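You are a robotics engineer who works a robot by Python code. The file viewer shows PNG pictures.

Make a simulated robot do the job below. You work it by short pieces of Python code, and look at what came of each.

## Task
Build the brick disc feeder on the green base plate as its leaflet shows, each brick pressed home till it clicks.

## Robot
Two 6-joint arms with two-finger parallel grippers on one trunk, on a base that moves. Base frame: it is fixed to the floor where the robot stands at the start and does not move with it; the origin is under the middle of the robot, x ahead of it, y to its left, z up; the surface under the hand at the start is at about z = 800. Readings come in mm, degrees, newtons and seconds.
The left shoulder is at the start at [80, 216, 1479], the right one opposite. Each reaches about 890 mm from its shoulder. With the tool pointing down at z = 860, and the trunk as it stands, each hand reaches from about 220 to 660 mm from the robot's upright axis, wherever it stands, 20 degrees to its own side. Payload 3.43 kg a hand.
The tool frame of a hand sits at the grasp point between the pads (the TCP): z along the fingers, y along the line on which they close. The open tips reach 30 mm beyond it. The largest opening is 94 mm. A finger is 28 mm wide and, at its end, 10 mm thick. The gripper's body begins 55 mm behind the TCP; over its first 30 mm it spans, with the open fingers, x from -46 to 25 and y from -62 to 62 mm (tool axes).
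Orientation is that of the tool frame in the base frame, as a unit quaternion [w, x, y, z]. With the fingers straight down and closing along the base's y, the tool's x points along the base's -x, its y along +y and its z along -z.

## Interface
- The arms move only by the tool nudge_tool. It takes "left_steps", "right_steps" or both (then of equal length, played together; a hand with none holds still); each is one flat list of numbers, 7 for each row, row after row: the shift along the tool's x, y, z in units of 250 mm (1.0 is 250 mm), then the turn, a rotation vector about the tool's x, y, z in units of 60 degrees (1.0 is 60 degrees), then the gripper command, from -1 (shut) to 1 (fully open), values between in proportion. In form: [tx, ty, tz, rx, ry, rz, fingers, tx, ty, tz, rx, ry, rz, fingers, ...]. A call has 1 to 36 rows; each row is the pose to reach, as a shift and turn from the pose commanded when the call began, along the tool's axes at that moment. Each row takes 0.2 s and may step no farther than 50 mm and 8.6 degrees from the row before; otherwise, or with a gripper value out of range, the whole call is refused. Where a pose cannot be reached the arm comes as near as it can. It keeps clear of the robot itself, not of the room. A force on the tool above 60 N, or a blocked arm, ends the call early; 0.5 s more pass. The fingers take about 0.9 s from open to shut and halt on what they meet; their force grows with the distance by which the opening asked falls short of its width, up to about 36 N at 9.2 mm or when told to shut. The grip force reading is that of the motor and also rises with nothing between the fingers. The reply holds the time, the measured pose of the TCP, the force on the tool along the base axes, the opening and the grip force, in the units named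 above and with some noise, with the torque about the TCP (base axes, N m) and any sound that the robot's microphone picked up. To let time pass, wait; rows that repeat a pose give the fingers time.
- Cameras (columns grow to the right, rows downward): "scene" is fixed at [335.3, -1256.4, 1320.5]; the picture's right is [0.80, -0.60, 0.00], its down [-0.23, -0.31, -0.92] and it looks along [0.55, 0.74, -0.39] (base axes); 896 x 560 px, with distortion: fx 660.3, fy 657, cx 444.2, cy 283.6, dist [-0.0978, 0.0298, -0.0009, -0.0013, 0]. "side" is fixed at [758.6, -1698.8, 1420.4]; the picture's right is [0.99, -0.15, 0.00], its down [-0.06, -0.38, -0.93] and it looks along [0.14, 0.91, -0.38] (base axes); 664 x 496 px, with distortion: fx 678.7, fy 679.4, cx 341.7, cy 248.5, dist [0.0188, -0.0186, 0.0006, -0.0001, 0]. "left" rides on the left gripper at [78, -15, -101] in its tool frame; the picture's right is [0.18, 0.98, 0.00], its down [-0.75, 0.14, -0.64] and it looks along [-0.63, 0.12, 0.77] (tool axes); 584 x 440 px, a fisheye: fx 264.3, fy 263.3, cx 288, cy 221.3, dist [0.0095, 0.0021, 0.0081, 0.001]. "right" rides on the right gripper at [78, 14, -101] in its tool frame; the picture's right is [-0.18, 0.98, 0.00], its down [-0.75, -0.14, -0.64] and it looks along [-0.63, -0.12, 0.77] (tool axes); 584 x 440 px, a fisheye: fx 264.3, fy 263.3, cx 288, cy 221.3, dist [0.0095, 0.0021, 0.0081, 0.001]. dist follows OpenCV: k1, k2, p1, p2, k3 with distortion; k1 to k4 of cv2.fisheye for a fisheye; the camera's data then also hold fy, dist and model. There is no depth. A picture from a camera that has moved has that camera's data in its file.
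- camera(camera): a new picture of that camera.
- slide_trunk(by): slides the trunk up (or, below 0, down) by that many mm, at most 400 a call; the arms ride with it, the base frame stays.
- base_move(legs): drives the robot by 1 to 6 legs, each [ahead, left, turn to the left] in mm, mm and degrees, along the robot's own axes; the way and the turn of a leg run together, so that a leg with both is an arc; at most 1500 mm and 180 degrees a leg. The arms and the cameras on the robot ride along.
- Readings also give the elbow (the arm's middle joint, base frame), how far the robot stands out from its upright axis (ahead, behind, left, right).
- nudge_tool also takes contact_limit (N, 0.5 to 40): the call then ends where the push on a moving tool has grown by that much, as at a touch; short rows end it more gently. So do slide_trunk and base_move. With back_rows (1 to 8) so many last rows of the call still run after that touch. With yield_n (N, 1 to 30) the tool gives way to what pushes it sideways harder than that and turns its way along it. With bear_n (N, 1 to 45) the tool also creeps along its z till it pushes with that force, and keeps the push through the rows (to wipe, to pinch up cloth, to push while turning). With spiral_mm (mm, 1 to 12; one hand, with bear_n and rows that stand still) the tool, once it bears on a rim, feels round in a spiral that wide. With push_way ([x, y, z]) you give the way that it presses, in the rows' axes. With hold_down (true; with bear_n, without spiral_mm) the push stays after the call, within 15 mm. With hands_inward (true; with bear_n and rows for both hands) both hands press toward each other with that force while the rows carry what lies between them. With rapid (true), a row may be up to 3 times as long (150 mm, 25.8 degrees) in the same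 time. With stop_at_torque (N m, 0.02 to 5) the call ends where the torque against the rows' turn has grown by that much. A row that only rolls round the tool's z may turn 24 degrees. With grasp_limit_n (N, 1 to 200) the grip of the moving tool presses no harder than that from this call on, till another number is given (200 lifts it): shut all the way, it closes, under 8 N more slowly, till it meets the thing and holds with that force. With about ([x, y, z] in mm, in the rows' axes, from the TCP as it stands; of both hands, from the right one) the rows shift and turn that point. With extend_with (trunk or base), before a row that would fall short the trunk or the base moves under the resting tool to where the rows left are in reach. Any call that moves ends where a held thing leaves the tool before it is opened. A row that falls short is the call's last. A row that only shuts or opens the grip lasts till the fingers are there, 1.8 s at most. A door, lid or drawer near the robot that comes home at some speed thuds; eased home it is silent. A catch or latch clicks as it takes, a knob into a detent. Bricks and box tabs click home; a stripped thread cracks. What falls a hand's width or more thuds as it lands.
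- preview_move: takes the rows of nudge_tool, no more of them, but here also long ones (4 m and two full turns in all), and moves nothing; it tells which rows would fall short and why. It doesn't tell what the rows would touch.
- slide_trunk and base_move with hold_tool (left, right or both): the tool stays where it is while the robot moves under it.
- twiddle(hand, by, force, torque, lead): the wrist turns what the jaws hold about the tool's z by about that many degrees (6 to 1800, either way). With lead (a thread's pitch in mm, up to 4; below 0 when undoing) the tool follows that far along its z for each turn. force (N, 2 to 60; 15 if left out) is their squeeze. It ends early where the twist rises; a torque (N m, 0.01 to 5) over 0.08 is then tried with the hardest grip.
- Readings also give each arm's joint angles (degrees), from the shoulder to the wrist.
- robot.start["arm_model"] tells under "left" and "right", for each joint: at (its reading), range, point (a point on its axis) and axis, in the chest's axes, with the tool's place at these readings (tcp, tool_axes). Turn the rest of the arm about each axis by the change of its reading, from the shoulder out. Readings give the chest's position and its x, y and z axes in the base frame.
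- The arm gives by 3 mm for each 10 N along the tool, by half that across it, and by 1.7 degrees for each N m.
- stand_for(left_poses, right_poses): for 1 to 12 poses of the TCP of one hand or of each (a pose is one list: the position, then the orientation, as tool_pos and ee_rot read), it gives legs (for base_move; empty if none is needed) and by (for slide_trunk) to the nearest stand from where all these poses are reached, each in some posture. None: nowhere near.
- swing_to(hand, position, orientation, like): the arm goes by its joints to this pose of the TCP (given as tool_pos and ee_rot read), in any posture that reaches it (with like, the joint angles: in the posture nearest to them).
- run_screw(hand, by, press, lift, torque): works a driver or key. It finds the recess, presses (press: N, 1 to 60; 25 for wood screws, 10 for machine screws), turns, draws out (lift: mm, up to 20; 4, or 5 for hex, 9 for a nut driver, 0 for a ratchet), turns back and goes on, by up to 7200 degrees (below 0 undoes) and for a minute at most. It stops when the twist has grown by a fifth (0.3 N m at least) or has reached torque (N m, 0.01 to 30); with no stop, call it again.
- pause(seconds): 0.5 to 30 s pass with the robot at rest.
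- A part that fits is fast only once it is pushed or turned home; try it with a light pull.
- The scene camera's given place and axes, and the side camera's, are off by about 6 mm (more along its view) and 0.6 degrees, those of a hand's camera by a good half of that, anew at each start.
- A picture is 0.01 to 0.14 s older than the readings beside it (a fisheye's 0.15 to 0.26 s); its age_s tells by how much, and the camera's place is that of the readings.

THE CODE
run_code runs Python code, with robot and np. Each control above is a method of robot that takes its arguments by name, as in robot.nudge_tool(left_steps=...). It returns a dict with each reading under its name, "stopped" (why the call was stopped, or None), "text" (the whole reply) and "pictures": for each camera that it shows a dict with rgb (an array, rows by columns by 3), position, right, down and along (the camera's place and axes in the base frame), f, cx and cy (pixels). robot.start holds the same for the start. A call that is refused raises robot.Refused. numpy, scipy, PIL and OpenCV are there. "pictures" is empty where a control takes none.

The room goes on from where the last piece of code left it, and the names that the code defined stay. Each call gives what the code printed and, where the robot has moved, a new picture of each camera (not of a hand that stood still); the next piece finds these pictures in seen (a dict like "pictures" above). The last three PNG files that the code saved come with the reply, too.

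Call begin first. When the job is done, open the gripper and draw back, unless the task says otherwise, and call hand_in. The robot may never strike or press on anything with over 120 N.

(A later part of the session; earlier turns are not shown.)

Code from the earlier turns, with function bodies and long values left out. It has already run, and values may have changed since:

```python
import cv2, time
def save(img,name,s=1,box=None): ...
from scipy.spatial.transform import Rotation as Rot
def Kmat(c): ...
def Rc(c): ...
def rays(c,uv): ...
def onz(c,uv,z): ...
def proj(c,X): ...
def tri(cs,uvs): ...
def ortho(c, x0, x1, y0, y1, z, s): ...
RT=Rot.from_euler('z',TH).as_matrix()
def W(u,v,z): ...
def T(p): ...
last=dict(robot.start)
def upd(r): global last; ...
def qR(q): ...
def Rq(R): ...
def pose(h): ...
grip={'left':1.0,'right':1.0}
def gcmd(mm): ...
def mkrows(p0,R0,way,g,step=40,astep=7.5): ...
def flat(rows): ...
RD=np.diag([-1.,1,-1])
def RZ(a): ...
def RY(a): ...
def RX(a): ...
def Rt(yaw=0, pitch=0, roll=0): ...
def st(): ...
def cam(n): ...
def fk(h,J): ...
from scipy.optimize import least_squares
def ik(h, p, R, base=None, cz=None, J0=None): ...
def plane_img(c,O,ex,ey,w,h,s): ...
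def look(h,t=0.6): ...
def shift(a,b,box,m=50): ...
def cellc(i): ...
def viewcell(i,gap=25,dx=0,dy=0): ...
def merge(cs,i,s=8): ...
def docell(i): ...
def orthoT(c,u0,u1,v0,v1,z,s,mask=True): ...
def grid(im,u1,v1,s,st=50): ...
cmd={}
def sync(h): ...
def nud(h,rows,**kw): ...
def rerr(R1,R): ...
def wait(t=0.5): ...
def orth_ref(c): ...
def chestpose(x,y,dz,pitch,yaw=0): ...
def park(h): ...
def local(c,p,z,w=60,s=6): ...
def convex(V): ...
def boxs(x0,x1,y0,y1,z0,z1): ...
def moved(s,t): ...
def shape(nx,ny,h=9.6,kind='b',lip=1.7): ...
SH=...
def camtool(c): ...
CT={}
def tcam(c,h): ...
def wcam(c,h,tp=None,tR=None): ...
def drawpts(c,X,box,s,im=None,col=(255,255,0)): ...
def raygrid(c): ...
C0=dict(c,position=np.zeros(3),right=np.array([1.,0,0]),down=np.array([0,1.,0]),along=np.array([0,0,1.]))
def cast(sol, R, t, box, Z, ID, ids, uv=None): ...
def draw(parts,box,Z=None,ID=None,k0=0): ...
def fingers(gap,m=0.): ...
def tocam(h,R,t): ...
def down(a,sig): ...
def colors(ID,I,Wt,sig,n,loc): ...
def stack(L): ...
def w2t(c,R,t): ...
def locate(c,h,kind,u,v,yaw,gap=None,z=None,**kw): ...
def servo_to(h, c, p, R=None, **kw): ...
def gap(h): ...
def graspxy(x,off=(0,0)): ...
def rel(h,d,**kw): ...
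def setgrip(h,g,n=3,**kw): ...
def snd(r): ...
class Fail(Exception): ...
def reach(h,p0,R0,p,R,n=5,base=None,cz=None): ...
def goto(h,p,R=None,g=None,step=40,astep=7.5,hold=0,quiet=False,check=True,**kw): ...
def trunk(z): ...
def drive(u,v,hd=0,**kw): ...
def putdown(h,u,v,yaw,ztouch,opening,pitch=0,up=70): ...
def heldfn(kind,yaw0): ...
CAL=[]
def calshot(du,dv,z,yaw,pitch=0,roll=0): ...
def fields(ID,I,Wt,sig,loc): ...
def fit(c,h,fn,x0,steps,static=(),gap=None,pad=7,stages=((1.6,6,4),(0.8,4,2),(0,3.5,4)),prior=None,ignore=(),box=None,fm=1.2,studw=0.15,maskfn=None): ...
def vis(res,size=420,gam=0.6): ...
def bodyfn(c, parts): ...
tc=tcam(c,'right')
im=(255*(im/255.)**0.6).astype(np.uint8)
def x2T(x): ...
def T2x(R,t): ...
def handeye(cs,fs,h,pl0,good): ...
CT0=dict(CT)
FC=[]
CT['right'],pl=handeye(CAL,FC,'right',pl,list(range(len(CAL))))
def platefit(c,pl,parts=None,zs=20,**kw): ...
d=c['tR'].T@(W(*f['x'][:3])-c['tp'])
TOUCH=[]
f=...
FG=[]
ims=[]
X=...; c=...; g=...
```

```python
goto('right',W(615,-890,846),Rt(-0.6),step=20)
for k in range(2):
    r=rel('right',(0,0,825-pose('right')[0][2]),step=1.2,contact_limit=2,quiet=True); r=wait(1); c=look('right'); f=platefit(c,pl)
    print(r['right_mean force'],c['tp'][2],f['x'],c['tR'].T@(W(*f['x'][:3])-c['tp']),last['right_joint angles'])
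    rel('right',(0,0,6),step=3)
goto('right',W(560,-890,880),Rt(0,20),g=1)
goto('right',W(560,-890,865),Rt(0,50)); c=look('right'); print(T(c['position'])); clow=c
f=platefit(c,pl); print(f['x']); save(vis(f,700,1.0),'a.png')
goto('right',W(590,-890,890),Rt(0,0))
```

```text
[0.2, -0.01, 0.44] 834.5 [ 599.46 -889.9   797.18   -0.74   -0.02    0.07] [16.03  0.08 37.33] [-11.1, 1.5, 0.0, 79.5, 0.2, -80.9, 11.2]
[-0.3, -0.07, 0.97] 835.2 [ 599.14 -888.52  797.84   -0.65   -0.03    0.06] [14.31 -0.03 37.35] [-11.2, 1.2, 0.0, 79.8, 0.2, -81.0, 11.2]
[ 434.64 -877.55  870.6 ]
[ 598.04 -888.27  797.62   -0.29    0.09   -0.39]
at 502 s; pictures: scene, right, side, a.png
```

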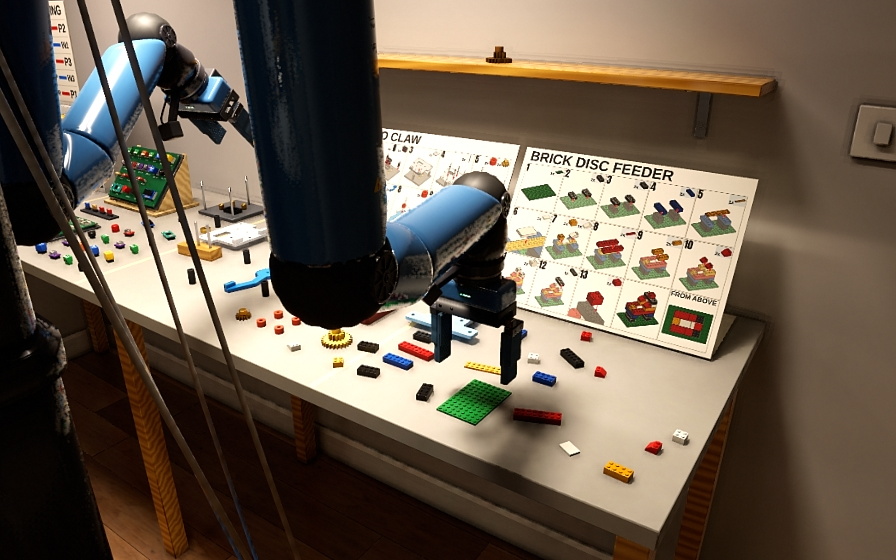

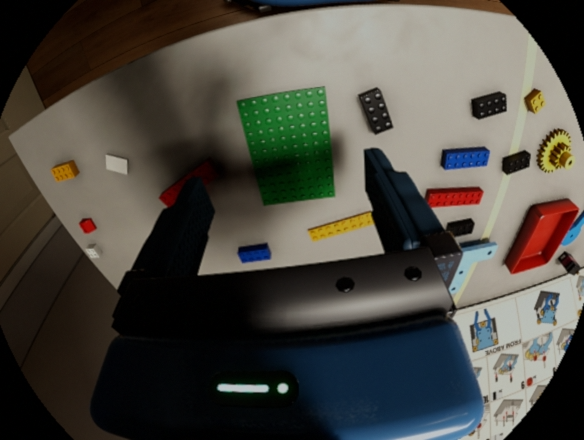

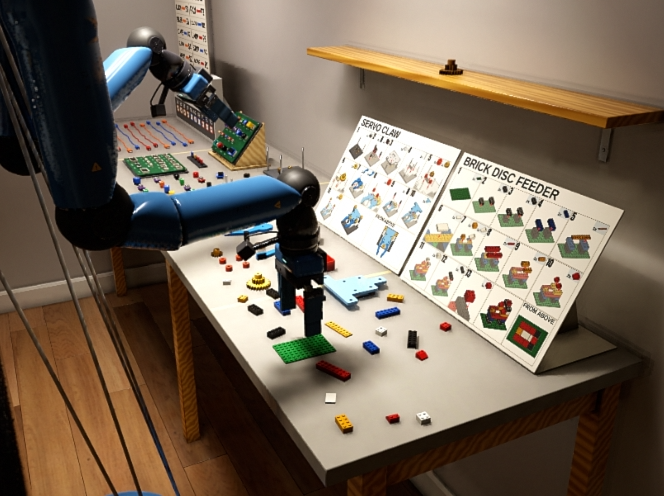

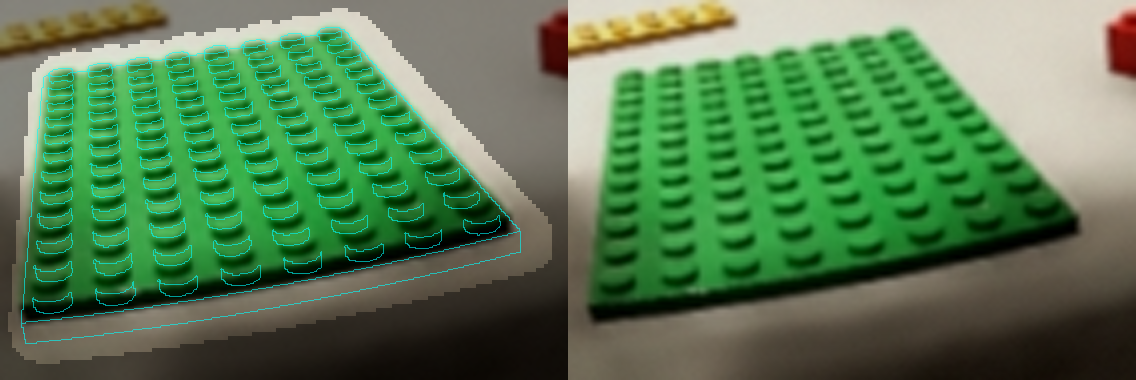

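```python
import pickle
for c in TOUCH: c['gap']=75.
clow['gap']=93.8
VS=CAL+TOUCH[:1]+[clow]
def fitall(studw,z0):
    out=[]
    for c in VS:
        x0=[pl[0],pl[1],z0,pl[3],0,0]
        f=fit(c,'right',bodyfn(c,[('base',(0,0,0),0)]),x0,[.3,.3,.5,.3,.6,.6],gap=c['gap'],fm=1.5,pad=5,stages=((0.7,4,4),(0,3,4)),prior=(x0,[20,20,20,10,3,3]),studw=studw); out.append(f)
        print(f['x'],round(f['rms'],1),np.abs(f['last']).max().round(2))
    return out
t=time.time(); FS=fitall(1,798); print(time.time()-t)
save(stack([vis(FS[i],600,0.8) for i in (2,20)]),'a.png')
```

```text
[ 597.96 -890.58  798.06   -0.78    0.41    2.62] 14.7 0.07
[ 598.43 -889.12  797.48   -0.63    0.3     1.17] 12.2 0.07
[ 598.83 -889.55  798.01   -0.79   -0.19    0.53] 9.4 0.04
[ 597.27 -889.98  799.53   -0.88   -1.76    0.45] 8.6 0.02
[ 598.29 -890.72  799.08   -1.28   -3.5     0.82] 15.1 0.07
[ 598.2  -889.39  798.13   -0.81   -1.1    -0.14] 11.9 0.03
[ 598.01 -889.23  797.1    -0.68   -1.29    0.39] 11.2 0.05
[ 597.89 -888.3   797.48   -0.87   -0.89   -0.72] 13.3 0.02
[ 597.8  -889.87  797.25   -1.1    -2.32   -0.44] 10.5 0.02
[ 598.37 -889.26  797.63   -0.48    0.23    0.88] 9.8 0.01
[ 598.3  -890.09  796.85   -0.62   -0.8     0.05] 8.1 0.01
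[ 598.29 -890.62  797.59   -0.84    0.12    0.62] 6.8 0.04
[ 598.2  -890.15  797.61   -0.88   -0.44    0.67] 8.7 0.09
[ 597.29 -889.25  798.74   -0.42   -0.47   -1.14] 10.0 0.02
[ 598.3  -889.71  800.01    0.36    1.87   -2.91] 14.4 0.12
[ 597.62 -889.6   798.13    0.01    4.04   -2.39] 15.6 0.07
[ 598.38 -890.03  799.07   -0.36   -0.34   -1.77] 9.5 0.02
[ 598.39 -889.55  799.06   -1.33    3.92    4.11] 15.5 0.18
[ 598.55 -889.07  797.13   -0.57    1.21    2.14] 13.4 0.08
[ 598.05 -889.43  797.38   -0.65   -0.02    0.56] 10.6 0.04
[ 598.73 -888.5   797.41   -0.14    0.22   -0.6 ] 13.4 0.05
76.07393312454224
at 502 s; pictures: a.png
```

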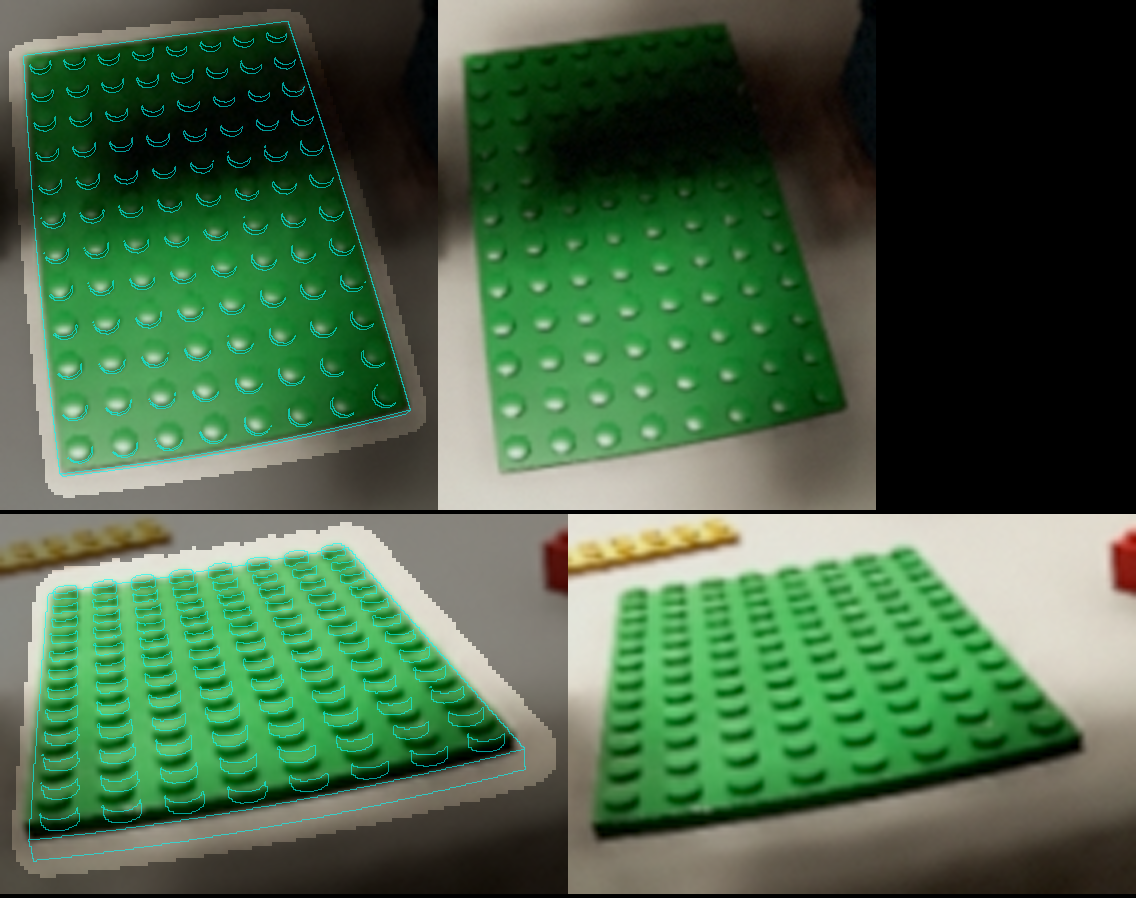

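```python
def fitall(zs):
    out=[]
    for c,z0 in zip(VS,zs):
        x0=[pl[0],pl[1],z0,pl[3],0,0]
        f=fit(c,'right',bodyfn(c,[('base',(0,0,0),0)]),x0,[.3,.3,.5,.3,.6,.6],gap=c['gap'],fm=1.5,pad=5,stages=((0.7,4,4),(0,3,4)),prior=(x0,[20,20,20,10,3,3])); out.append(f)
    return out
FS=fitall([797.5]*20+[800.3]); print(FS[-1]['x'])
PTS=np.array([(x,y,3.2) for x in(-48,0,48) for y in(-32,0,32) if (x,y)!=(0,0)])
def campx(C,p,Q,c,R,t):
    X=PTS@R.T+t; Xt=(X-c['tp'])@c['tR']; return proj(C,(Xt-p)@Q)
UVS=[campx(C0,*CT['right'],c,*x2T(f['x'])) for c,f in zip(VS,FS)]
def bundle(freef=True,freec=False):
    p0,Q0=CT0['right']; n=len(VS)
    def unpack(q):
        C=dict(C0,f=264.3*(1+q[9]/100),fy=263.3*(1+q[9]/100+q[12]/100),cx=288+q[10],cy=221.3+q[11]); return C,p0+q[:3],Rot.from_rotvec(np.radians(q[3:6])).as_matrix()@Q0
    def res(q):
        C,p,Q=unpack(q); L=[]
        for i,c in enumerate(VS):
            e=q[14+6*i:20+6*i]; tp=c['tp']+e[:3]
            if i==19: tp=np.array([tp[0],tp[1],830.])
            cc=dict(tp=tp,tR=Rot.from_rotvec(np.radians(e[3:])).as_matrix()@c['tR'])
            L+=[(campx(C,p,Q,cc,*x2T([q[6],q[7],800,q[8],0,0]))-UVS[i]).ravel()/0.3,e[:3]/.7,e[3:]/.12]
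        return np.r_[np.concatenate(L),q[:3]/3,q[3:6]/.5,q[9]/(2 if freef else 1e-3),q[10:12]/(3 if freec else 1e-3),q[12]/(.5 if freec else 1e-3),q[13]]
    q=np.zeros(14+6*n); q[6:9]=598,-889.7,-.7
    s=least_squares(res,q,loss='soft_l1'); print('cost',round(s.cost,1),s.x[:13],'\n sd',np.sqrt(np.diag(np.linalg.inv(s.jac.T@s.jac)))[:13]); return unpack(s.x),s
B0=bundle(False);B1=bundle(True);B2=bundle(True,True)
print(B1[1].x[14:].reshape(-1,6))
```

```text
[ 602.34 -888.32  797.39   -0.42    0.1     0.43]
cost 71.6 [  -1.53    2.37   -3.38   -0.09    0.59   -0.48  597.96 -889.57   -0.55   -0.     -0.     -0.      0.  ] 
 sd [0.33 0.53 0.21 0.09 0.08 0.25 0.22 0.25 0.25 0.   0.   0.   0.  ]
cost 71.6 [  -1.7     2.34   -3.15   -0.09    0.58   -0.49  597.96 -889.57   -0.55   -0.17   -0.     -0.      0.  ] 
 sd [0.53 0.54 0.6  0.09 0.09 0.25 0.22 0.25 0.25 0.42 0.   0.   0.  ]
cost 70.6 [  -1.15    2.23   -3.12    0.05    0.7    -0.41  597.96 -889.57   -0.51   -0.06   -1.09   -0.94    0.15] 
 sd [0.67 0.63 0.72 0.27 0.39 0.27 0.22 0.25 0.25 0.45 1.81 2.06 0.14]
[[ 0.69  1.24 -0.22  0.01  0.01  0.01]
 [ 0.74 -0.35 -0.12 -0.01  0.04  0.02]
 [-0.59 -0.17 -0.29  0.    0.02 -0.  ]
 [ 0.7   0.48 -1.44  0.08  0.05  0.14]
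 [-0.13  0.95  0.36  0.17  0.02 -0.03]
 [-0.33 -0.34 -0.51  0.1   0.02 -0.01]
 [ 0.07 -0.39  0.73  0.01  0.02 -0.09]
 [ 0.32 -1.11  0.16 -0.02  0.02  0.02]
 [-0.11 -0.31  0.36  0.03  0.03  0.14]
 [ 1.63  0.19 -0.27 -0.02  0.06 -0.08]
 [-0.5   1.01  0.6   0.05  0.06 -0.07]
 [-0.44  0.3   0.32  0.02 -0.03  0.02]
 [-0.3   0.23  0.02  0.16 -0.    0.03]
 [ 0.7  -0.38 -0.98  0.08  0.07  0.07]
 [-1.35  0.48  0.39  0.07  0.11  0.11]
 [ 0.22 -0.77  0.49  0.    0.03 -0.02]
 [-0.33  0.44 -0.67  0.02  0.21 -0.02]
 [-0.28  0.32  0.36  0.06 -0.02  0.07]
 [ 0.62 -0.38  0.46 -0.03  0.01 -0.04]
 [ 0.25 -0.02 -0.    0.    0.03 -0.12]
 [-2.02 -1.84  0.9   0.04 -0.12 -0.12]]
at 502 s; pictures: none, as the robot has not moved
```

```python
CT['right']=B0[0][1:]; MP=np.array([597.96,-889.57,800,179.45])
SV={}
for n,(u,v) in dict(a=(620,-1090),b=(600,-720),c=(590,-620),d=(730,-900)).items():
    goto('right',W(u,v,905),Rt(0,0 if n!='d' else 10)); SV[n]=look('right')
def ov(n,u0,u1,v0,v1,s=3): return grid(orthoT(wcam(SV[n],'right'),u0,u1,v0,v1,809,s),u1,v1,s,20)
save(ov('a',520,720,-1190,-930),'a.png'); save(np.hstack([ov('c',530,730,-690,-540),ov('b',530,730,-840,-640)]),'b.png'); save(ov('d',660,900,-1050,-760),'c.png')
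```

```text
at 512 s; pictures: scene, right, side, a.png, b.png, c.png
```

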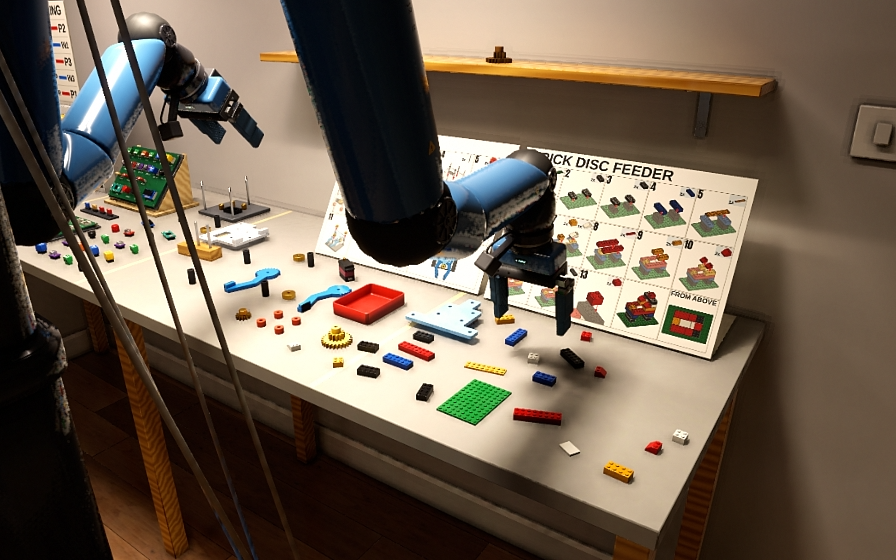

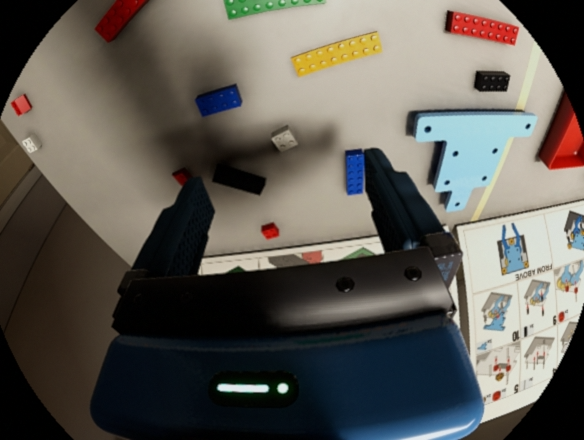

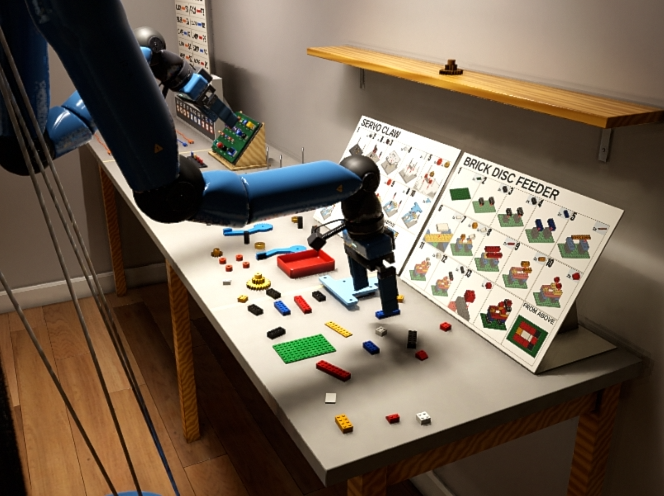

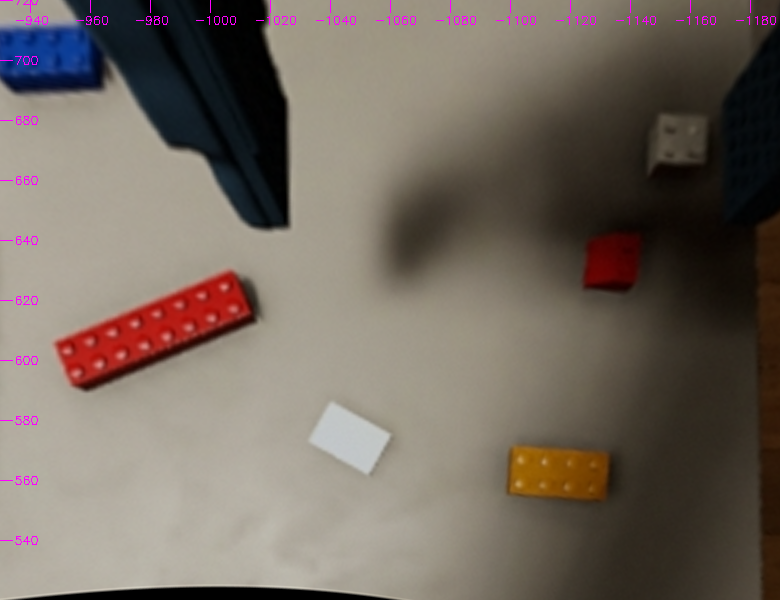

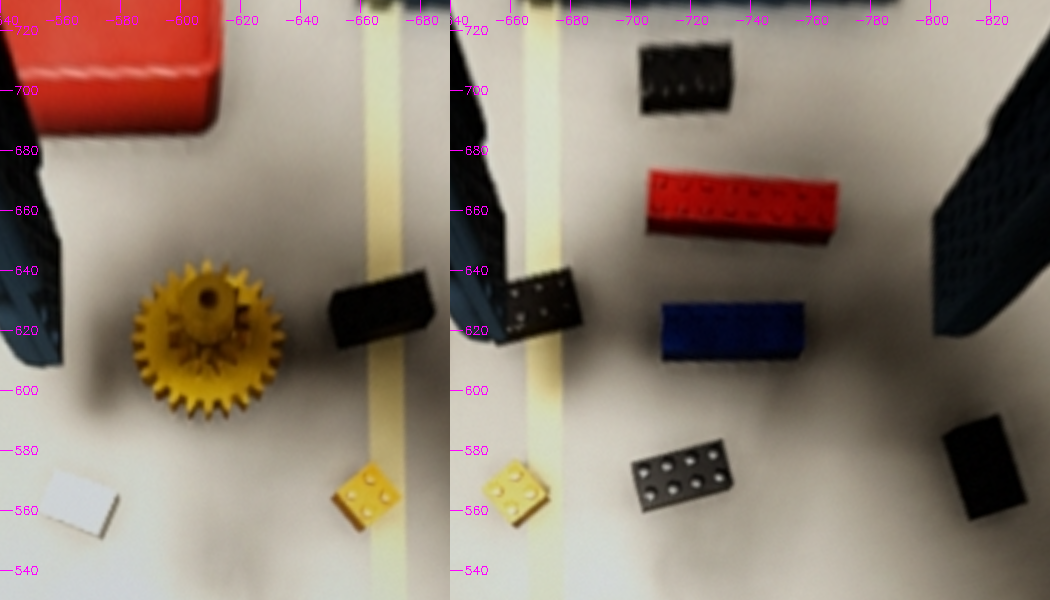

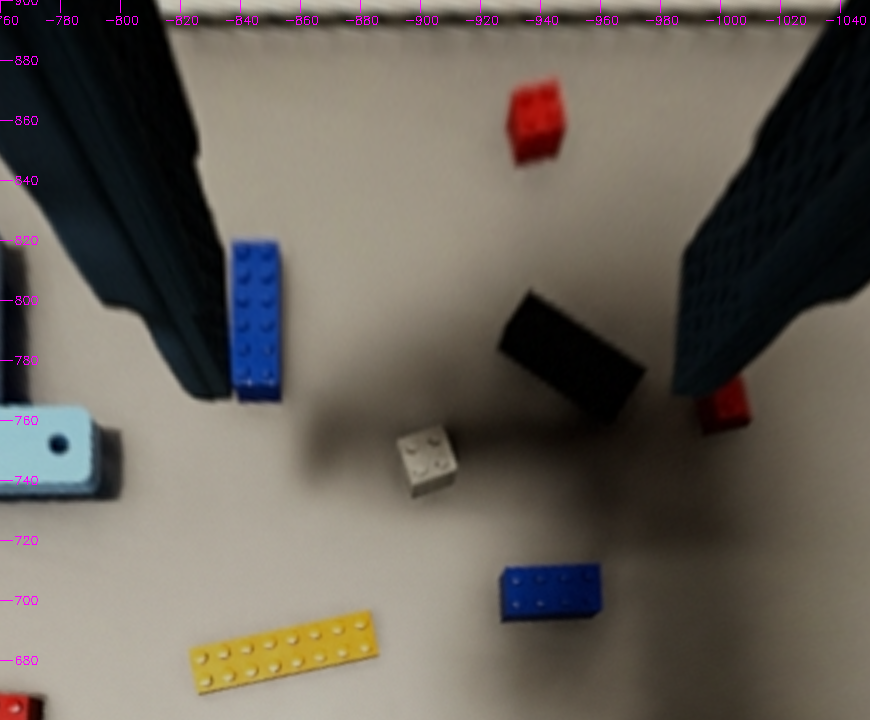

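```python
H='right'
PARTS=dict(blackD=('24',574,-818,18),blackC=('24',571,-717,-76),blackB=('24',628,-667,-78),blackA=('24',707,-718,-88),blueA=('26',621,-734,90),blueB=('26',795,-845,0),
 redA=('28',663,-738,86),redB=('28',611,-981,-68),yplate=('p28',684,-854,-78),tile=('t23',575,-1046,62),y22=('22',566,-661,45),wslope=('s23',562,-566,65),
 y24A=('24',563,-1116,88),y24B=('24',840,-794,-45),rsA=('s22',768,-1001,100),rsB=('s22',634,-1135,-90),w22A=('22',748,-902,15),w22B=('22',673,-1157,0),black26=('26',783,-950,55),r22=('22',864,-939,8))
built=[('base',(0,0,0),0)]
def mtop(): return max(o[2]+SH[k]['h']+1.7 for k,o,y in built)
def zsafe(): return max(885,800+mtop()+52)
def wrap(a): return (a+180)%360-180
def look(h,t=0.6):
    upd(robot.pause(seconds=t)); c=cam(h); c['tp'],c['tR']=pose(h); c['gap']=gap(h)
    if h=='right':   # second, independent reading of the position
        p2=c['position']-c['tR']@CT0[h][0]; c['tp']=(c['tp']+p2)/2
    return c
def tyaw(R): return Rot.from_matrix(RT.T@R@RD.T).as_euler('ZYX',degrees=True)[0]
def travel(p,R,g=None):
    z=zsafe(); q=cmd[H][0].copy()
    if q[2]<z-3: q[2]=z; goto(H,q,step=25)
    y0,y1=tyaw(cmd[H][1]),tyaw(R); e=np.array([p[0],p[1],max(z,p[2])])
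    if abs(y1-y0)>150: goto(H,(q+e)/2,Rt((y0+y1)/2),g=g)
    goto(H,e,R,g=g)
    if p[2]<e[2]-1: goto(H,p,step=25)
def hover(name,rel_yaw,xoff=0,opening=26,z=872):
    # tool yaw = brick yaw + rel_yaw ; xoff: brick centre in tool x
    kind,*x=PARTS[name]; R=Rt(wrap(x[2]+rel_yaw)); p=W(x[0],x[1],z)-R[:,0]*xoff
    travel(p,R,g=gcmd(max(opening,44))); c=look(H); f=locate(c,H,kind,*x,c['gap'],fm=1.0); PARTS[name]=(kind,*f['x'])
    print('hover',name,f['x'],'moved',f['x']-x,'rms',round(f['rms'],1),f['rgb']); return c,f
def pick(name,rel_yaw,xoff=0,opening=26,tip=3.5,tol=1.0,first=None):
    c,f=first or hover(name,rel_yaw,xoff,opening); V=[vis(f,260)]
    kind=PARTS[name][0]; zt=830+SH[kind]['h']+1.7+4
    for it in range(5):
        x=np.array(PARTS[name][1:]); R=Rt(wrap(x[2]+rel_yaw)); p=W(x[0],x[1],zt)-R[:,0]*xoff
        e=c['tR'].T@(p-c['tp']); 
        if it and abs(e[0])<tol*1.3 and abs(e[1])<tol*1.3 and abs(wrap(tyaw(R)-tyaw(c['tR'])))<2: break
        servo_to(H,c,p,R,step=10,g=gcmd(opening),hold=1); c=look(H)
        f=locate(c,H,kind,*x,c['gap'],fm=0.8,pad=5,stages=((1.0,4,4),(0,3,4))); PARTS[name]=(kind,*f['x'])
        if np.linalg.norm(f['x'][:2]-x[:2])>4 or abs(f['x'][2]-x[2])>6: save(stack(V+[vis(f,260)]),'a.png'); raise Fail(f'fit jumped {x} {f["x"]}')
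    V.append(vis(f,260)); print('aligned',it,e,'rms',round(f['rms'],1))
    if tip>=2: rel(H,(0,0,830+tip-c['tp'][2]),step=2.5,contact_limit=3)
    else:
        r=rel(H,(0,0,826-c['tp'][2]),step=1.2,contact_limit=2,quiet=True)
        if pose(H)[0][2]>832: raise Fail(f'touched early {pose(H)[0]}')
    c=look(H); x=np.array(PARTS[name][1:]); zg=c['tp'][2] if tip>=2 else 830
    if tip<2: c['tp'][2]=830
    f=locate(c,H,kind,*x,c['gap'],fm=0.8,pad=5,stages=((0.8,4,2),(0,3,4))); V.append(vis(f,260))
    d=c['tR'].T@(W(f['x'][0],f['x'][1],800)-c['tp']); print('before closing',d,'dyaw',round(wrap(f['x'][2]+rel_yaw-tyaw(c['tR'])),1),'rms',round(f['rms'],1))
    r=setgrip(H,-1,2); print('gap',gap(H),last[H+'_grasp_force'],last[H+'_force'],snd(r))
    rel(H,(0,0,12),step=5); rel(H,(0,0,28),step=15)
    global HB; HB=dict(name=name,kind=kind,ry=-rel_yaw,x=np.array([d[0],0,d[2],0,0,0]),pre=d)
    save(stack(V),'a.png')
    return held()
def hfn(x): return [(SH[HB['kind']],RX(x[3])@RY(x[4])@RZ(x[5])@RD.T@RZ(HB['ry']),np.array(x[:3]))]
def held(c=None,sig=(3,.5,.02,.02,.02,.3),keep=True,out='b.png'):
    c=c or look(H)
    f=fit(c,H,hfn,HB['x'],[.25,.25,.3,1,1,1],gap=c['gap']+1.2,fm=0.5,pad=5,stages=((0.8,4,2),(0,3,4)),prior=(HB['x'],sig))
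    print('held',f['x'],'sd',f['sd'][:3],'rms',round(f['rms'],1),'gap',c['gap'])
    if out: save(vis(f,420,0.5),out)
    if keep: HB['x']=f['x']
    return f
f=pick('blackD',0)
```

```text
hover blackD [ 574.22 -820.91   17.22] moved [ 0.22 -2.91 -0.78] rms 9.2 [12.  9.  6.]
aligned 2 [ 0.14 -0.35  0.77] rms 8.7
before closing [ 1.52  0.2  33.12] dyaw 0.4 rms 9.4
gap 14.3 36.7 [0.0, -0.4, -0.5] []
held [ 1.96 -0.12 33.12 -0.    0.01  0.14] sd [0.04 0.09 0.02] rms 9.8 gap 14.3
at 524 s; pictures: scene, right, side, a.png, b.png
```

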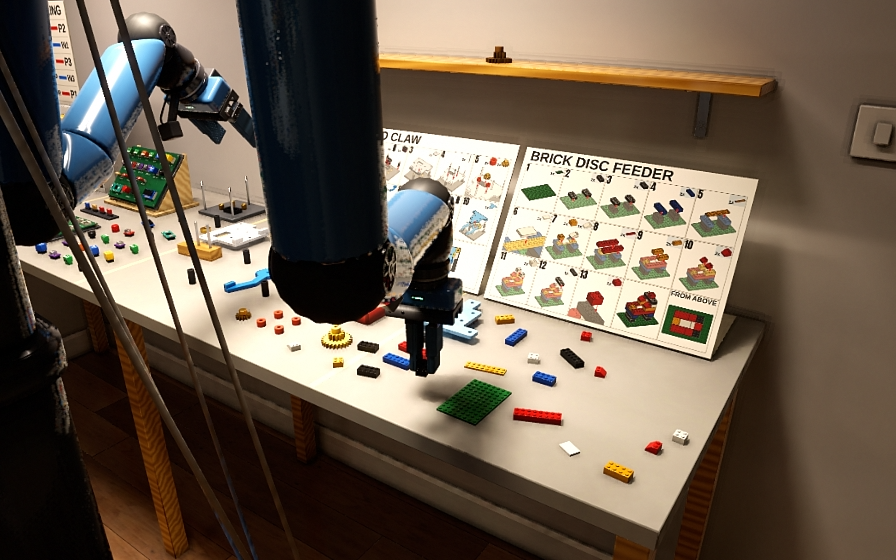

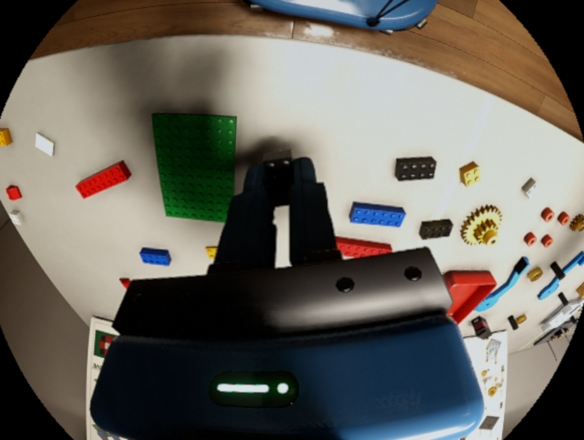

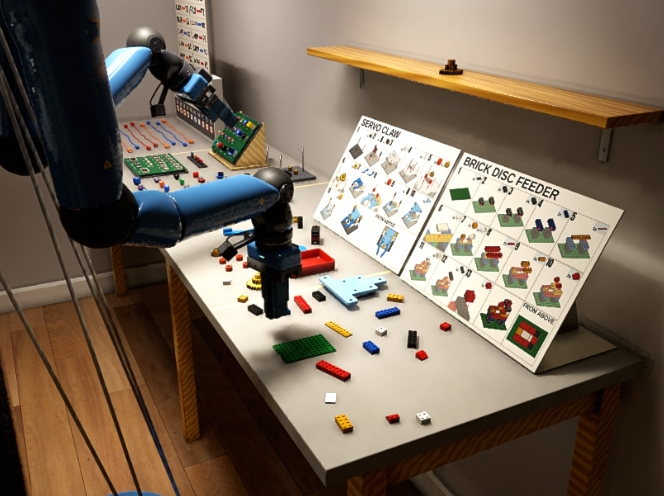

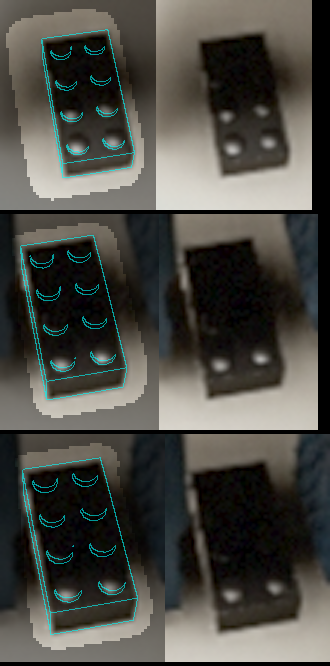

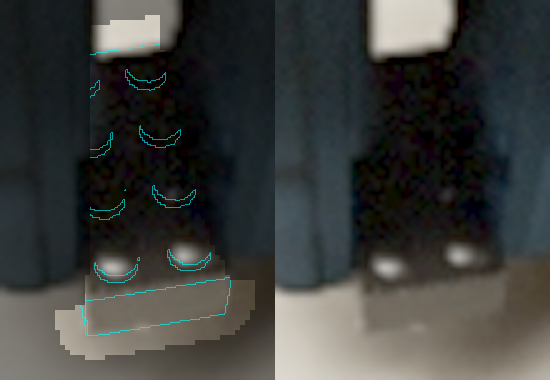

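```python
def modelfit(c,withheld=True,coarse=True,parts=None,out=None):
    global MP
    x0=[MP[0],MP[1],800,MP[3],0,0]
    ign=[]
    if withheld:
        (s,R,t),=hfn(HB['x']); V=s['body']['V']; lo,hi=V.min(0)-1.0,V.max(0)+1.0
        ign=[(boxs(lo[0],hi[0],lo[1],hi[1],lo[2]+.5,hi[2]),R,t)]
    f=fit(c,H,bodyfn(c,parts or built),x0,[.3,.3,.4,.3,.6,.6],gap=c['gap'],fm=1.3,pad=5,ignore=ign,stages=(((1.3,5,4),) if coarse else ())+((0.6,4,2),(0,3,4)),prior=(x0,[5,5,.25,3,.01,.01]))
    MP=f['x'][:4].copy()
    if out: save(vis(f,560,0.55),out)
    return f
def target(f,off,yaw):
    R,t=x2T(f['x']); return R@RZ(yaw),t+R@(np.array(off,float)+[0,0,3.2])
def toolfor(Rb,tb):
    (s,Rh,th),=hfn(HB['x']*[1,1,1,0,0,1]); R=Rb@Rh.T; R=Rt(tyaw(R)); return tb-R@th,R
def relerr(c,f,off,yaw):
    # held brick minus target, in tool axes (z>0: above), and yaw
    Rb,tb=target(f,off,yaw); (s,Rh,th),=hfn(HB['x']); e=th-c['tR'].T@(tb-c['tp'])
    return np.array([e[0],e[1],-e[2],wrap(tyaw(c['tR'])-tyaw(toolfor(Rb,tb)[1]))])
def align(off,yaw,dz=4.2,tol=0.45,first=True,n=8):
    global LASTC,LASTF
    if first:
        p,R=toolfor(*target(dict(x=[MP[0],MP[1],800,MP[3],0,0]),off,yaw)); print('tool yaw',round(tyaw(R),1))
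        travel(p+[0,0,20],R)
    for it in range(n):
        c=look(H); f=modelfit(c,coarse=(it==0)); e=relerr(c,f,off,yaw); LASTC,LASTF=c,f
        print(it,'err',e,'model',f['x'][:4],'sd',f['sd'][:3],'rms',round(f['rms'],1))
        if np.hypot(e[0],e[1])<tol and abs(e[3])<0.7 and abs(e[2]-dz)<1.6: break
        if np.hypot(e[0],e[1])>7 or abs(e[3])>5: save(vis(f,560,.55),'a.png'); raise Fail('far off')
        if it==n-1: break
        p,R=toolfor(*target(f,off,yaw)); p=p+[0,0,dz+(3 if e[2]>dz+10 else 0)]
        d=p-c['tp']
        if np.linalg.norm(d)<1.3: p[2]+=(1.2 if e[2]<dz+.3 else -1.2)
        servo_to(H,c,p,R,step=6,**(dict(contact_limit=3) if d[2]<-3 else {}))
    save(vis(f,560,.55),'a.png'); return e
TG=((-24,0,0),90)
print(tyaw(toolfor(*target(dict(x=[*MP,0,0]),*TG))[1]))
e=align(*TG)
```

```text
-90.40698560115835
tool yaw -90.4
0 err [-1.36 -2.15 20.56  0.22] model [ 599.69 -889.66  800.35  179.57] sd [0.03 0.03 0.07] rms 8.7
1 err [-0.64  0.66  6.26 -0.36] model [ 599.33 -889.52  799.78  179.57] sd [0.03 0.03 0.06] rms 9.2
2 err [0.5  0.23 4.93 0.17] model [ 599.13 -890.2   800.05  179.62] sd [0.03 0.03 0.06] rms 8.8
3 err [ 1.11 -0.5   2.82  0.25] model [ 598.99 -890.07  799.67  179.54] sd [0.03 0.02 0.06] rms 6.4
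4 err [-1.14  0.85  4.57 -0.16] model [ 598.63 -890.06  799.59  179.54] sd [0.03 0.02 0.06] rms 10.0
5 err [ 0.8   0.26  3.57 -0.1 ] model [ 600.15 -889.75  799.02  179.48] sd [0.03 0.02 0.06] rms 7.1
6 err [-0.15 -0.85  4.52 -0.12] model [ 599.59 -890.41  799.08  179.5 ] sd [0.03 0.02 0.06] rms 7.5
7 err [0.27 0.01 3.23 0.28] model [ 599.49 -890.49  799.16  179.42] sd [0.03 0.02 0.06] rms 6.6
at 538 s; pictures: scene, right, side, a.png
```

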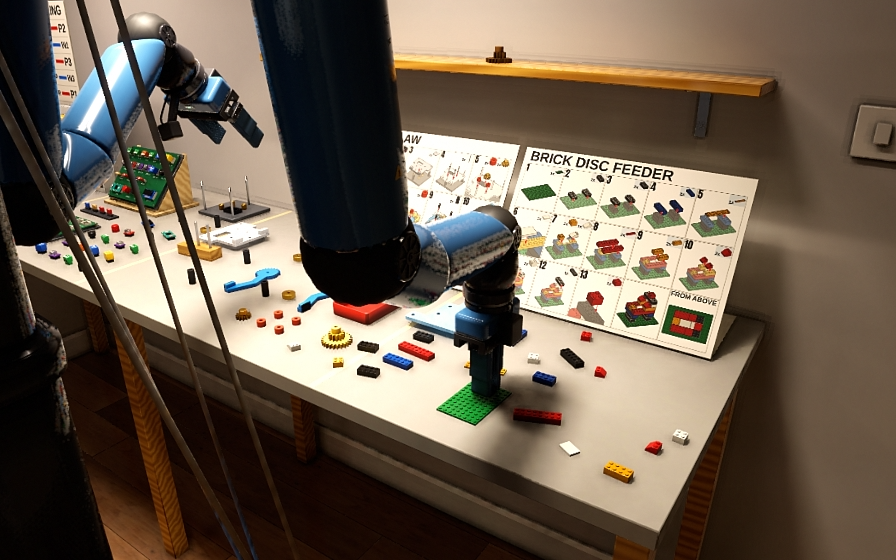

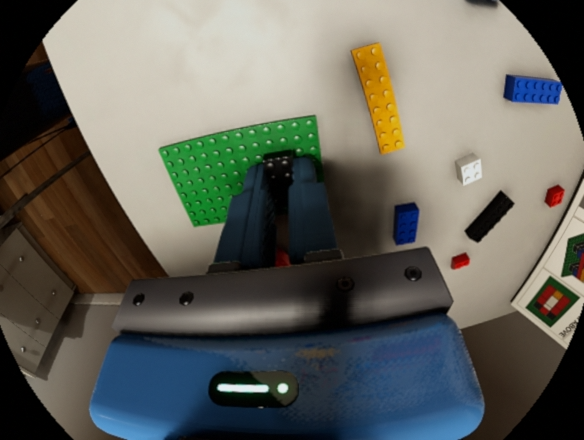

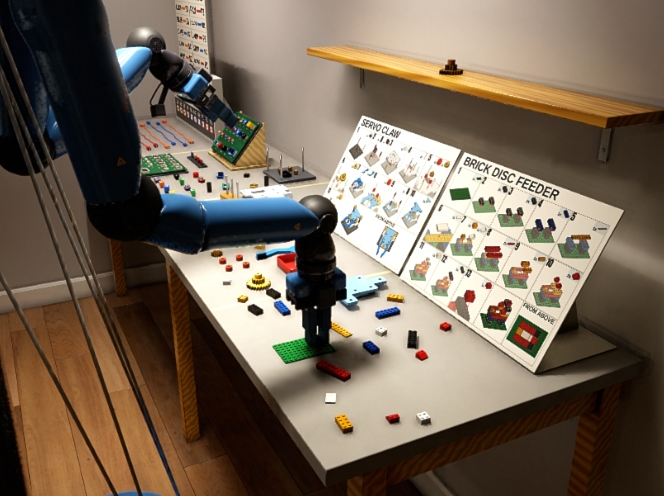

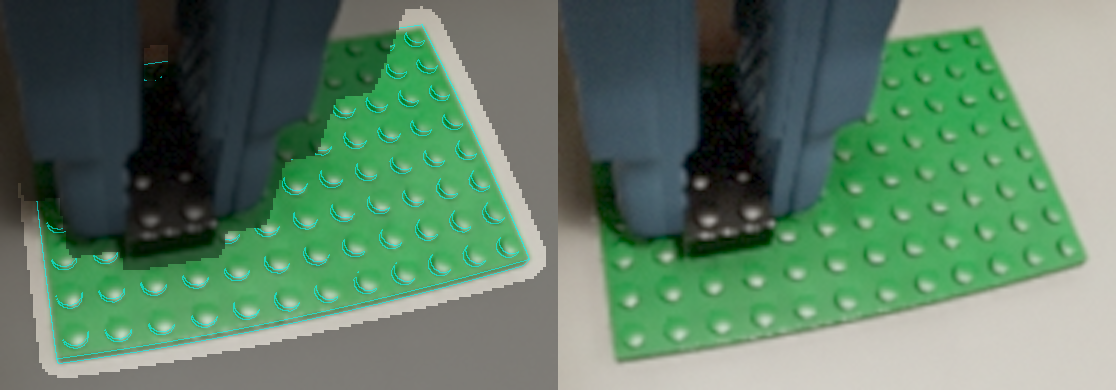

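```python
def report(r):
    keys=[k for k in r if k not in last or k in('stopped',)]
    print('stopped:',r['stopped'],'|',snd(r),'| F',r[H+'_force'],r.get(H+'_mean force'),'Tq',r[H+'_wrist_torque'],'gap',gap(H))
def check(off,yaw,refit=False):
    global LASTC,LASTF
    c=look(H); f=modelfit(c,coarse=False); 
    if refit: held(c,out='b.png')
    e=relerr(c,f,off,yaw); LASTC,LASTF=c,f; print('now err',e,'model',f['x'][:4],'rms',round(f['rms'],1),'F',last.get(H+'_mean force')); save(vis(f,560,.55),'a.png'); return e
r=nud(H,[[0,0,0,0,0,0,-1]]*10,bear_n=5); report(r); e=check(*TG)
r=nud(H,[[0,0,0,0,0,0,-1]]*10,bear_n=20); report(r); print(r['text']); e=check(*TG)
```

```text
stopped: None | [] | F [-0.8, -0.5, 6.3] [-0.77, -0.92, 4.27] Tq [-0.01, 0.04, 0.01] gap 14.3
now err [ 0.4   0.02  1.61 -0.3 ] model [ 599.5  -891.25  798.43  179.99] rms 7.7 F [-0.59, -0.69, 5.48]
stopped: None | [] | F [-3.1, -1.4, 18.6] [-2.26, -1.68, 18.31] Tq [-0.05, 0.1, -0.03] gap 14.3
time_s: 543.1
left_tool_pos: [706.9, -186.9, 1132.5]
left_ee_rot: [0.369, -0.228, 0.896, 0.095]
left_force: [0.2, -1.0, 0.0]
left_mean force: [-0.19, -0.14, 0.16]
left_wrist_torque: [0.01, 0.0, -0.01]
left_finger_gap: 70.6
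left_grasp_force: 0.1
left_joint angles: [26.8, -15.5, 0.0, 140.0, 11.1, -81.0, -13.2]
left_elbow: [380.2, -455.3, 1131.4]
right_tool_pos: [872.3, -650.7, 836.3]
right_ee_rot: [0.002, 0.587, 0.81, 0.004]
right_force: [-3.1, -1.4, 18.6]
right_mean force: [-2.26, -1.68, 18.31]
right_wrist_torque: [-0.05, 0.1, -0.03]
right_finger_gap: 14.3
right_grasp_force: 36.5
right_joint angles: [-10.6, 2.6, 0.0, 78.5, 0.0, -80.7, 99.8]
right_elbow: [600.5, -799.0, 1128.7]
right joints allow a turn about the tool's z of: [70.0, -270.0]
trunk travel left (down, up): [-819.0, 21.0]
robot x, y, heading: [409.1, -640.9, 17.7]
stands out: [483.0, 402.0, 396.0, 364.0]
chest position: [408.9, -638.9, 1487.3]
chest axes: [[0.954, 0.2997, 0.0018], [-0.2997, 0.954, -0.0004], [-0.0018, -0.0001, 1.0]]
now err [ 0.36  0.02  1.3  -0.39] model [ 599.27 -890.81  799.33  180.09] rms 6.1 F [-2.55, -1.85, 19.53]
at 544 s; pictures: scene, side, a.png
```

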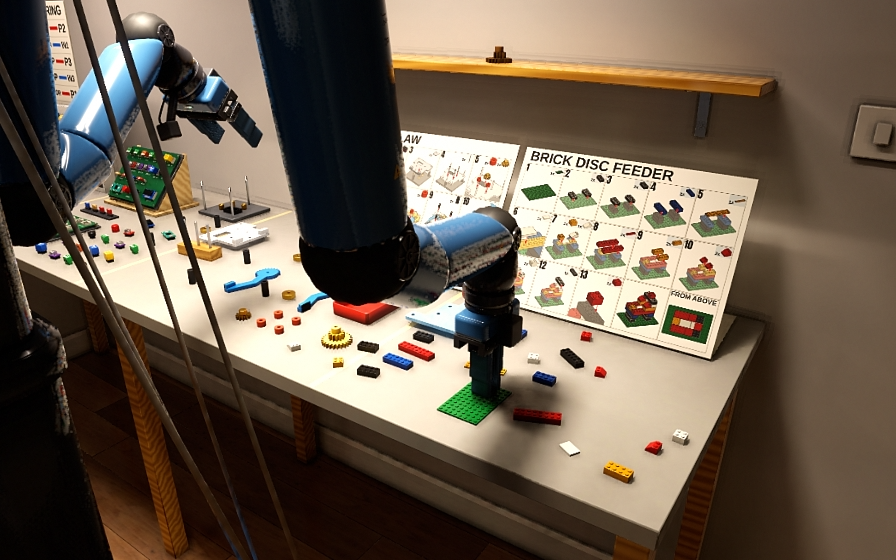

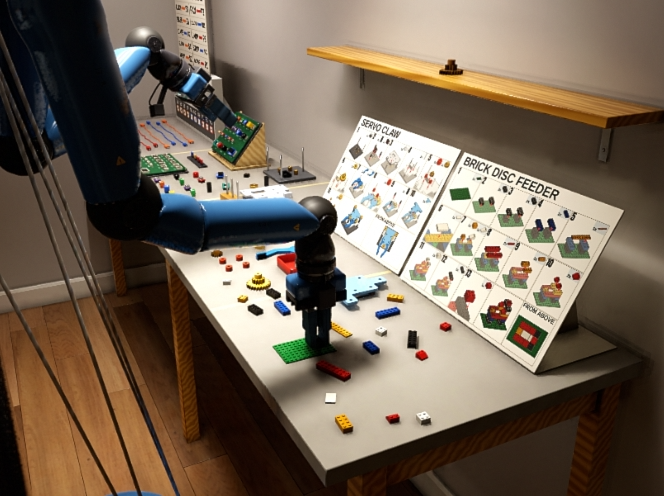

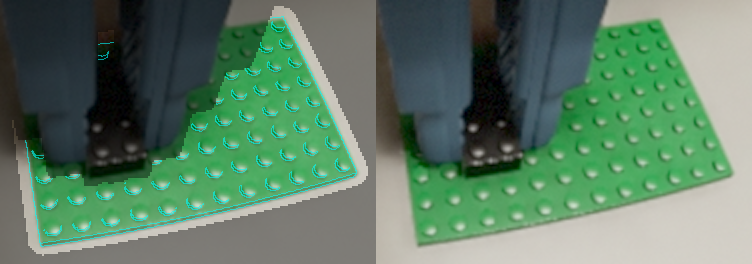

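```python
for F in (28,34,40):
    r=nud(H,[[0,0,0,0,0,0,-1]]*8,bear_n=F); report(r); e=check(*TG)
    if snd(r) or r['stopped'] or e[2]<0.4: break
f=held(keep=False,sig=(3,.5,3,.02,2,.3))
```

```text
stopped: None | ['heard: click'] | F [-3.7, -4.1, 28.0] [-3.4, -3.37, 26.5] Tq [-0.08, 0.21, 0.02] gap 14.3
now err [ 0.4   0.06  0.15 -0.39] model [ 599.73 -891.23  798.83  180.09] rms 6.8 F [-3.8, -3.59, 29.26]
held [ 1.12 -0.23 32.8  -0.   -4.05  0.17] sd [0.2  0.11 0.5 ] rms 9.5 gap 14.3
at 547 s; pictures: scene, side, a.png, b.png
```

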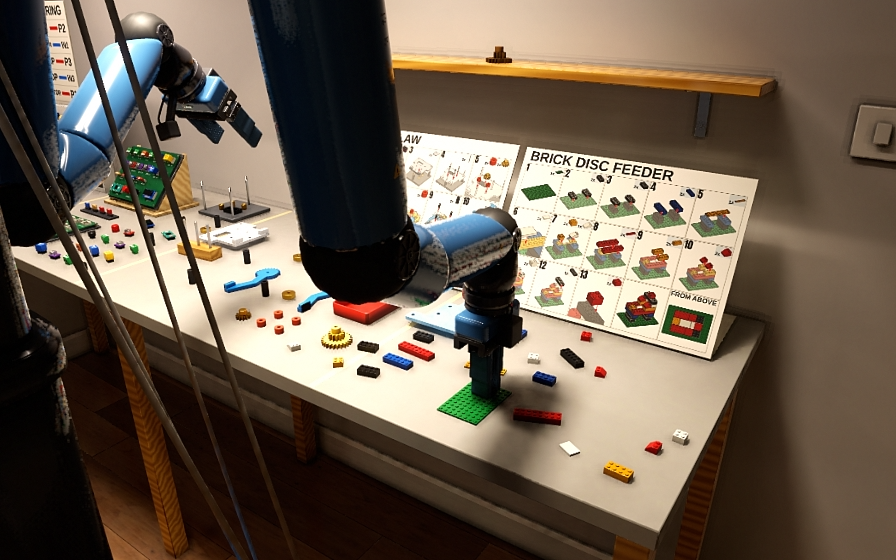

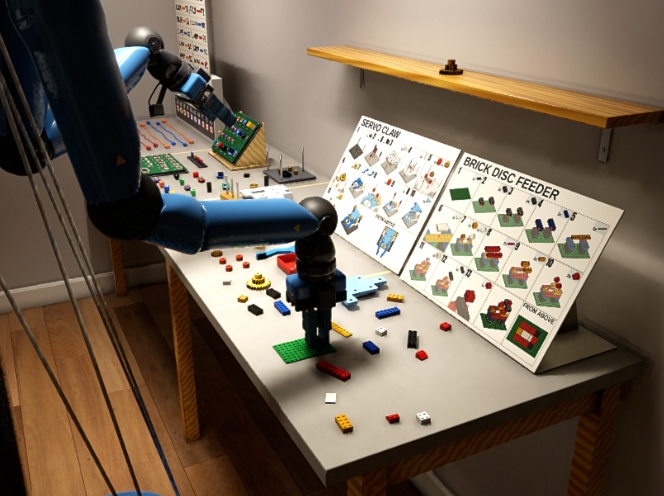

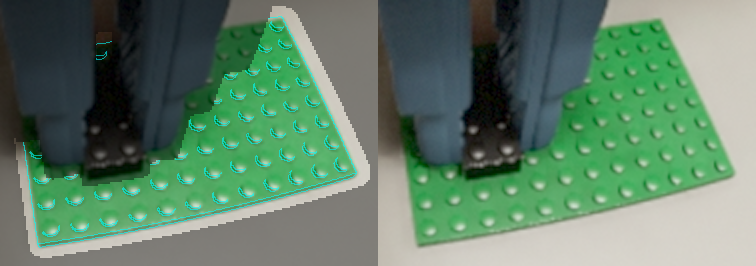

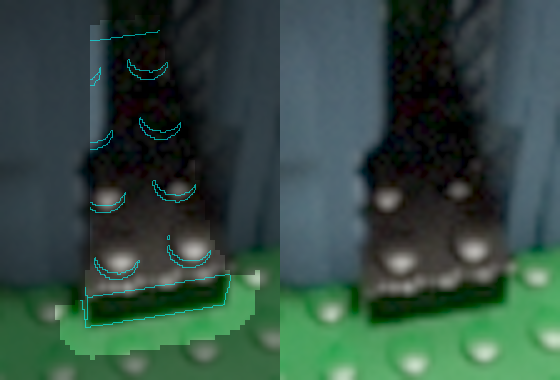

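```python
def fingers(gap,m=0.):
    L=[]
    for s in(-1,1):
        for (t,z0,z1,w,inn) in((10,4,30,14,0),(15.5,-20,7,14,0.7),(18,-56,-18,14.5,0.7)):
            y=sorted([s*(gap/2-m-inn),s*(gap/2+t+m)]); L.append(boxs(-w-m,w+m,y[0],y[1],z0,z1+m))
    L.append(boxs(-46,27,-65,65,-90,-53))
    return L
def relax():
    for k in range(4):
        r=nud(H,[[0,0,0,0,0,0,grip[H]]]*7,bear_n=1.5)
        if snd(r): print('relax',snd(r))
        if r[H+'_force'][2]<3.5: break
    r=wait(0.6); sync(H); print('relaxed',r[H+'_mean force'])
def release(off,yaw,opening=24,add=True):
    relax(); r=setgrip(H,gcmd(opening),3)
    if snd(r): print(snd(r))
    r=rel(H,(0,0,14),step=3.5)
    if snd(r): print(snd(r))
    if add: built.append((HB['kind'],(off[0],off[1],off[2]+3.2),yaw))
    rel(H,(0,0,22),step=12,g=gcmd(80),hold=2)
    c=look(H); f=modelfit(c,withheld=False,out='c.png'); print('model',f['x'],'rms',round(f['rms'],1)); return c,f
c,f=release(*TG)
```

```text
relaxed [-0.09, -0.21, 2.57]
model [ 599.63 -888.79  800.65  179.7    -0.     -0.  ] rms 9.5
at 553 s; pictures: scene, right, left, side, c.png
```

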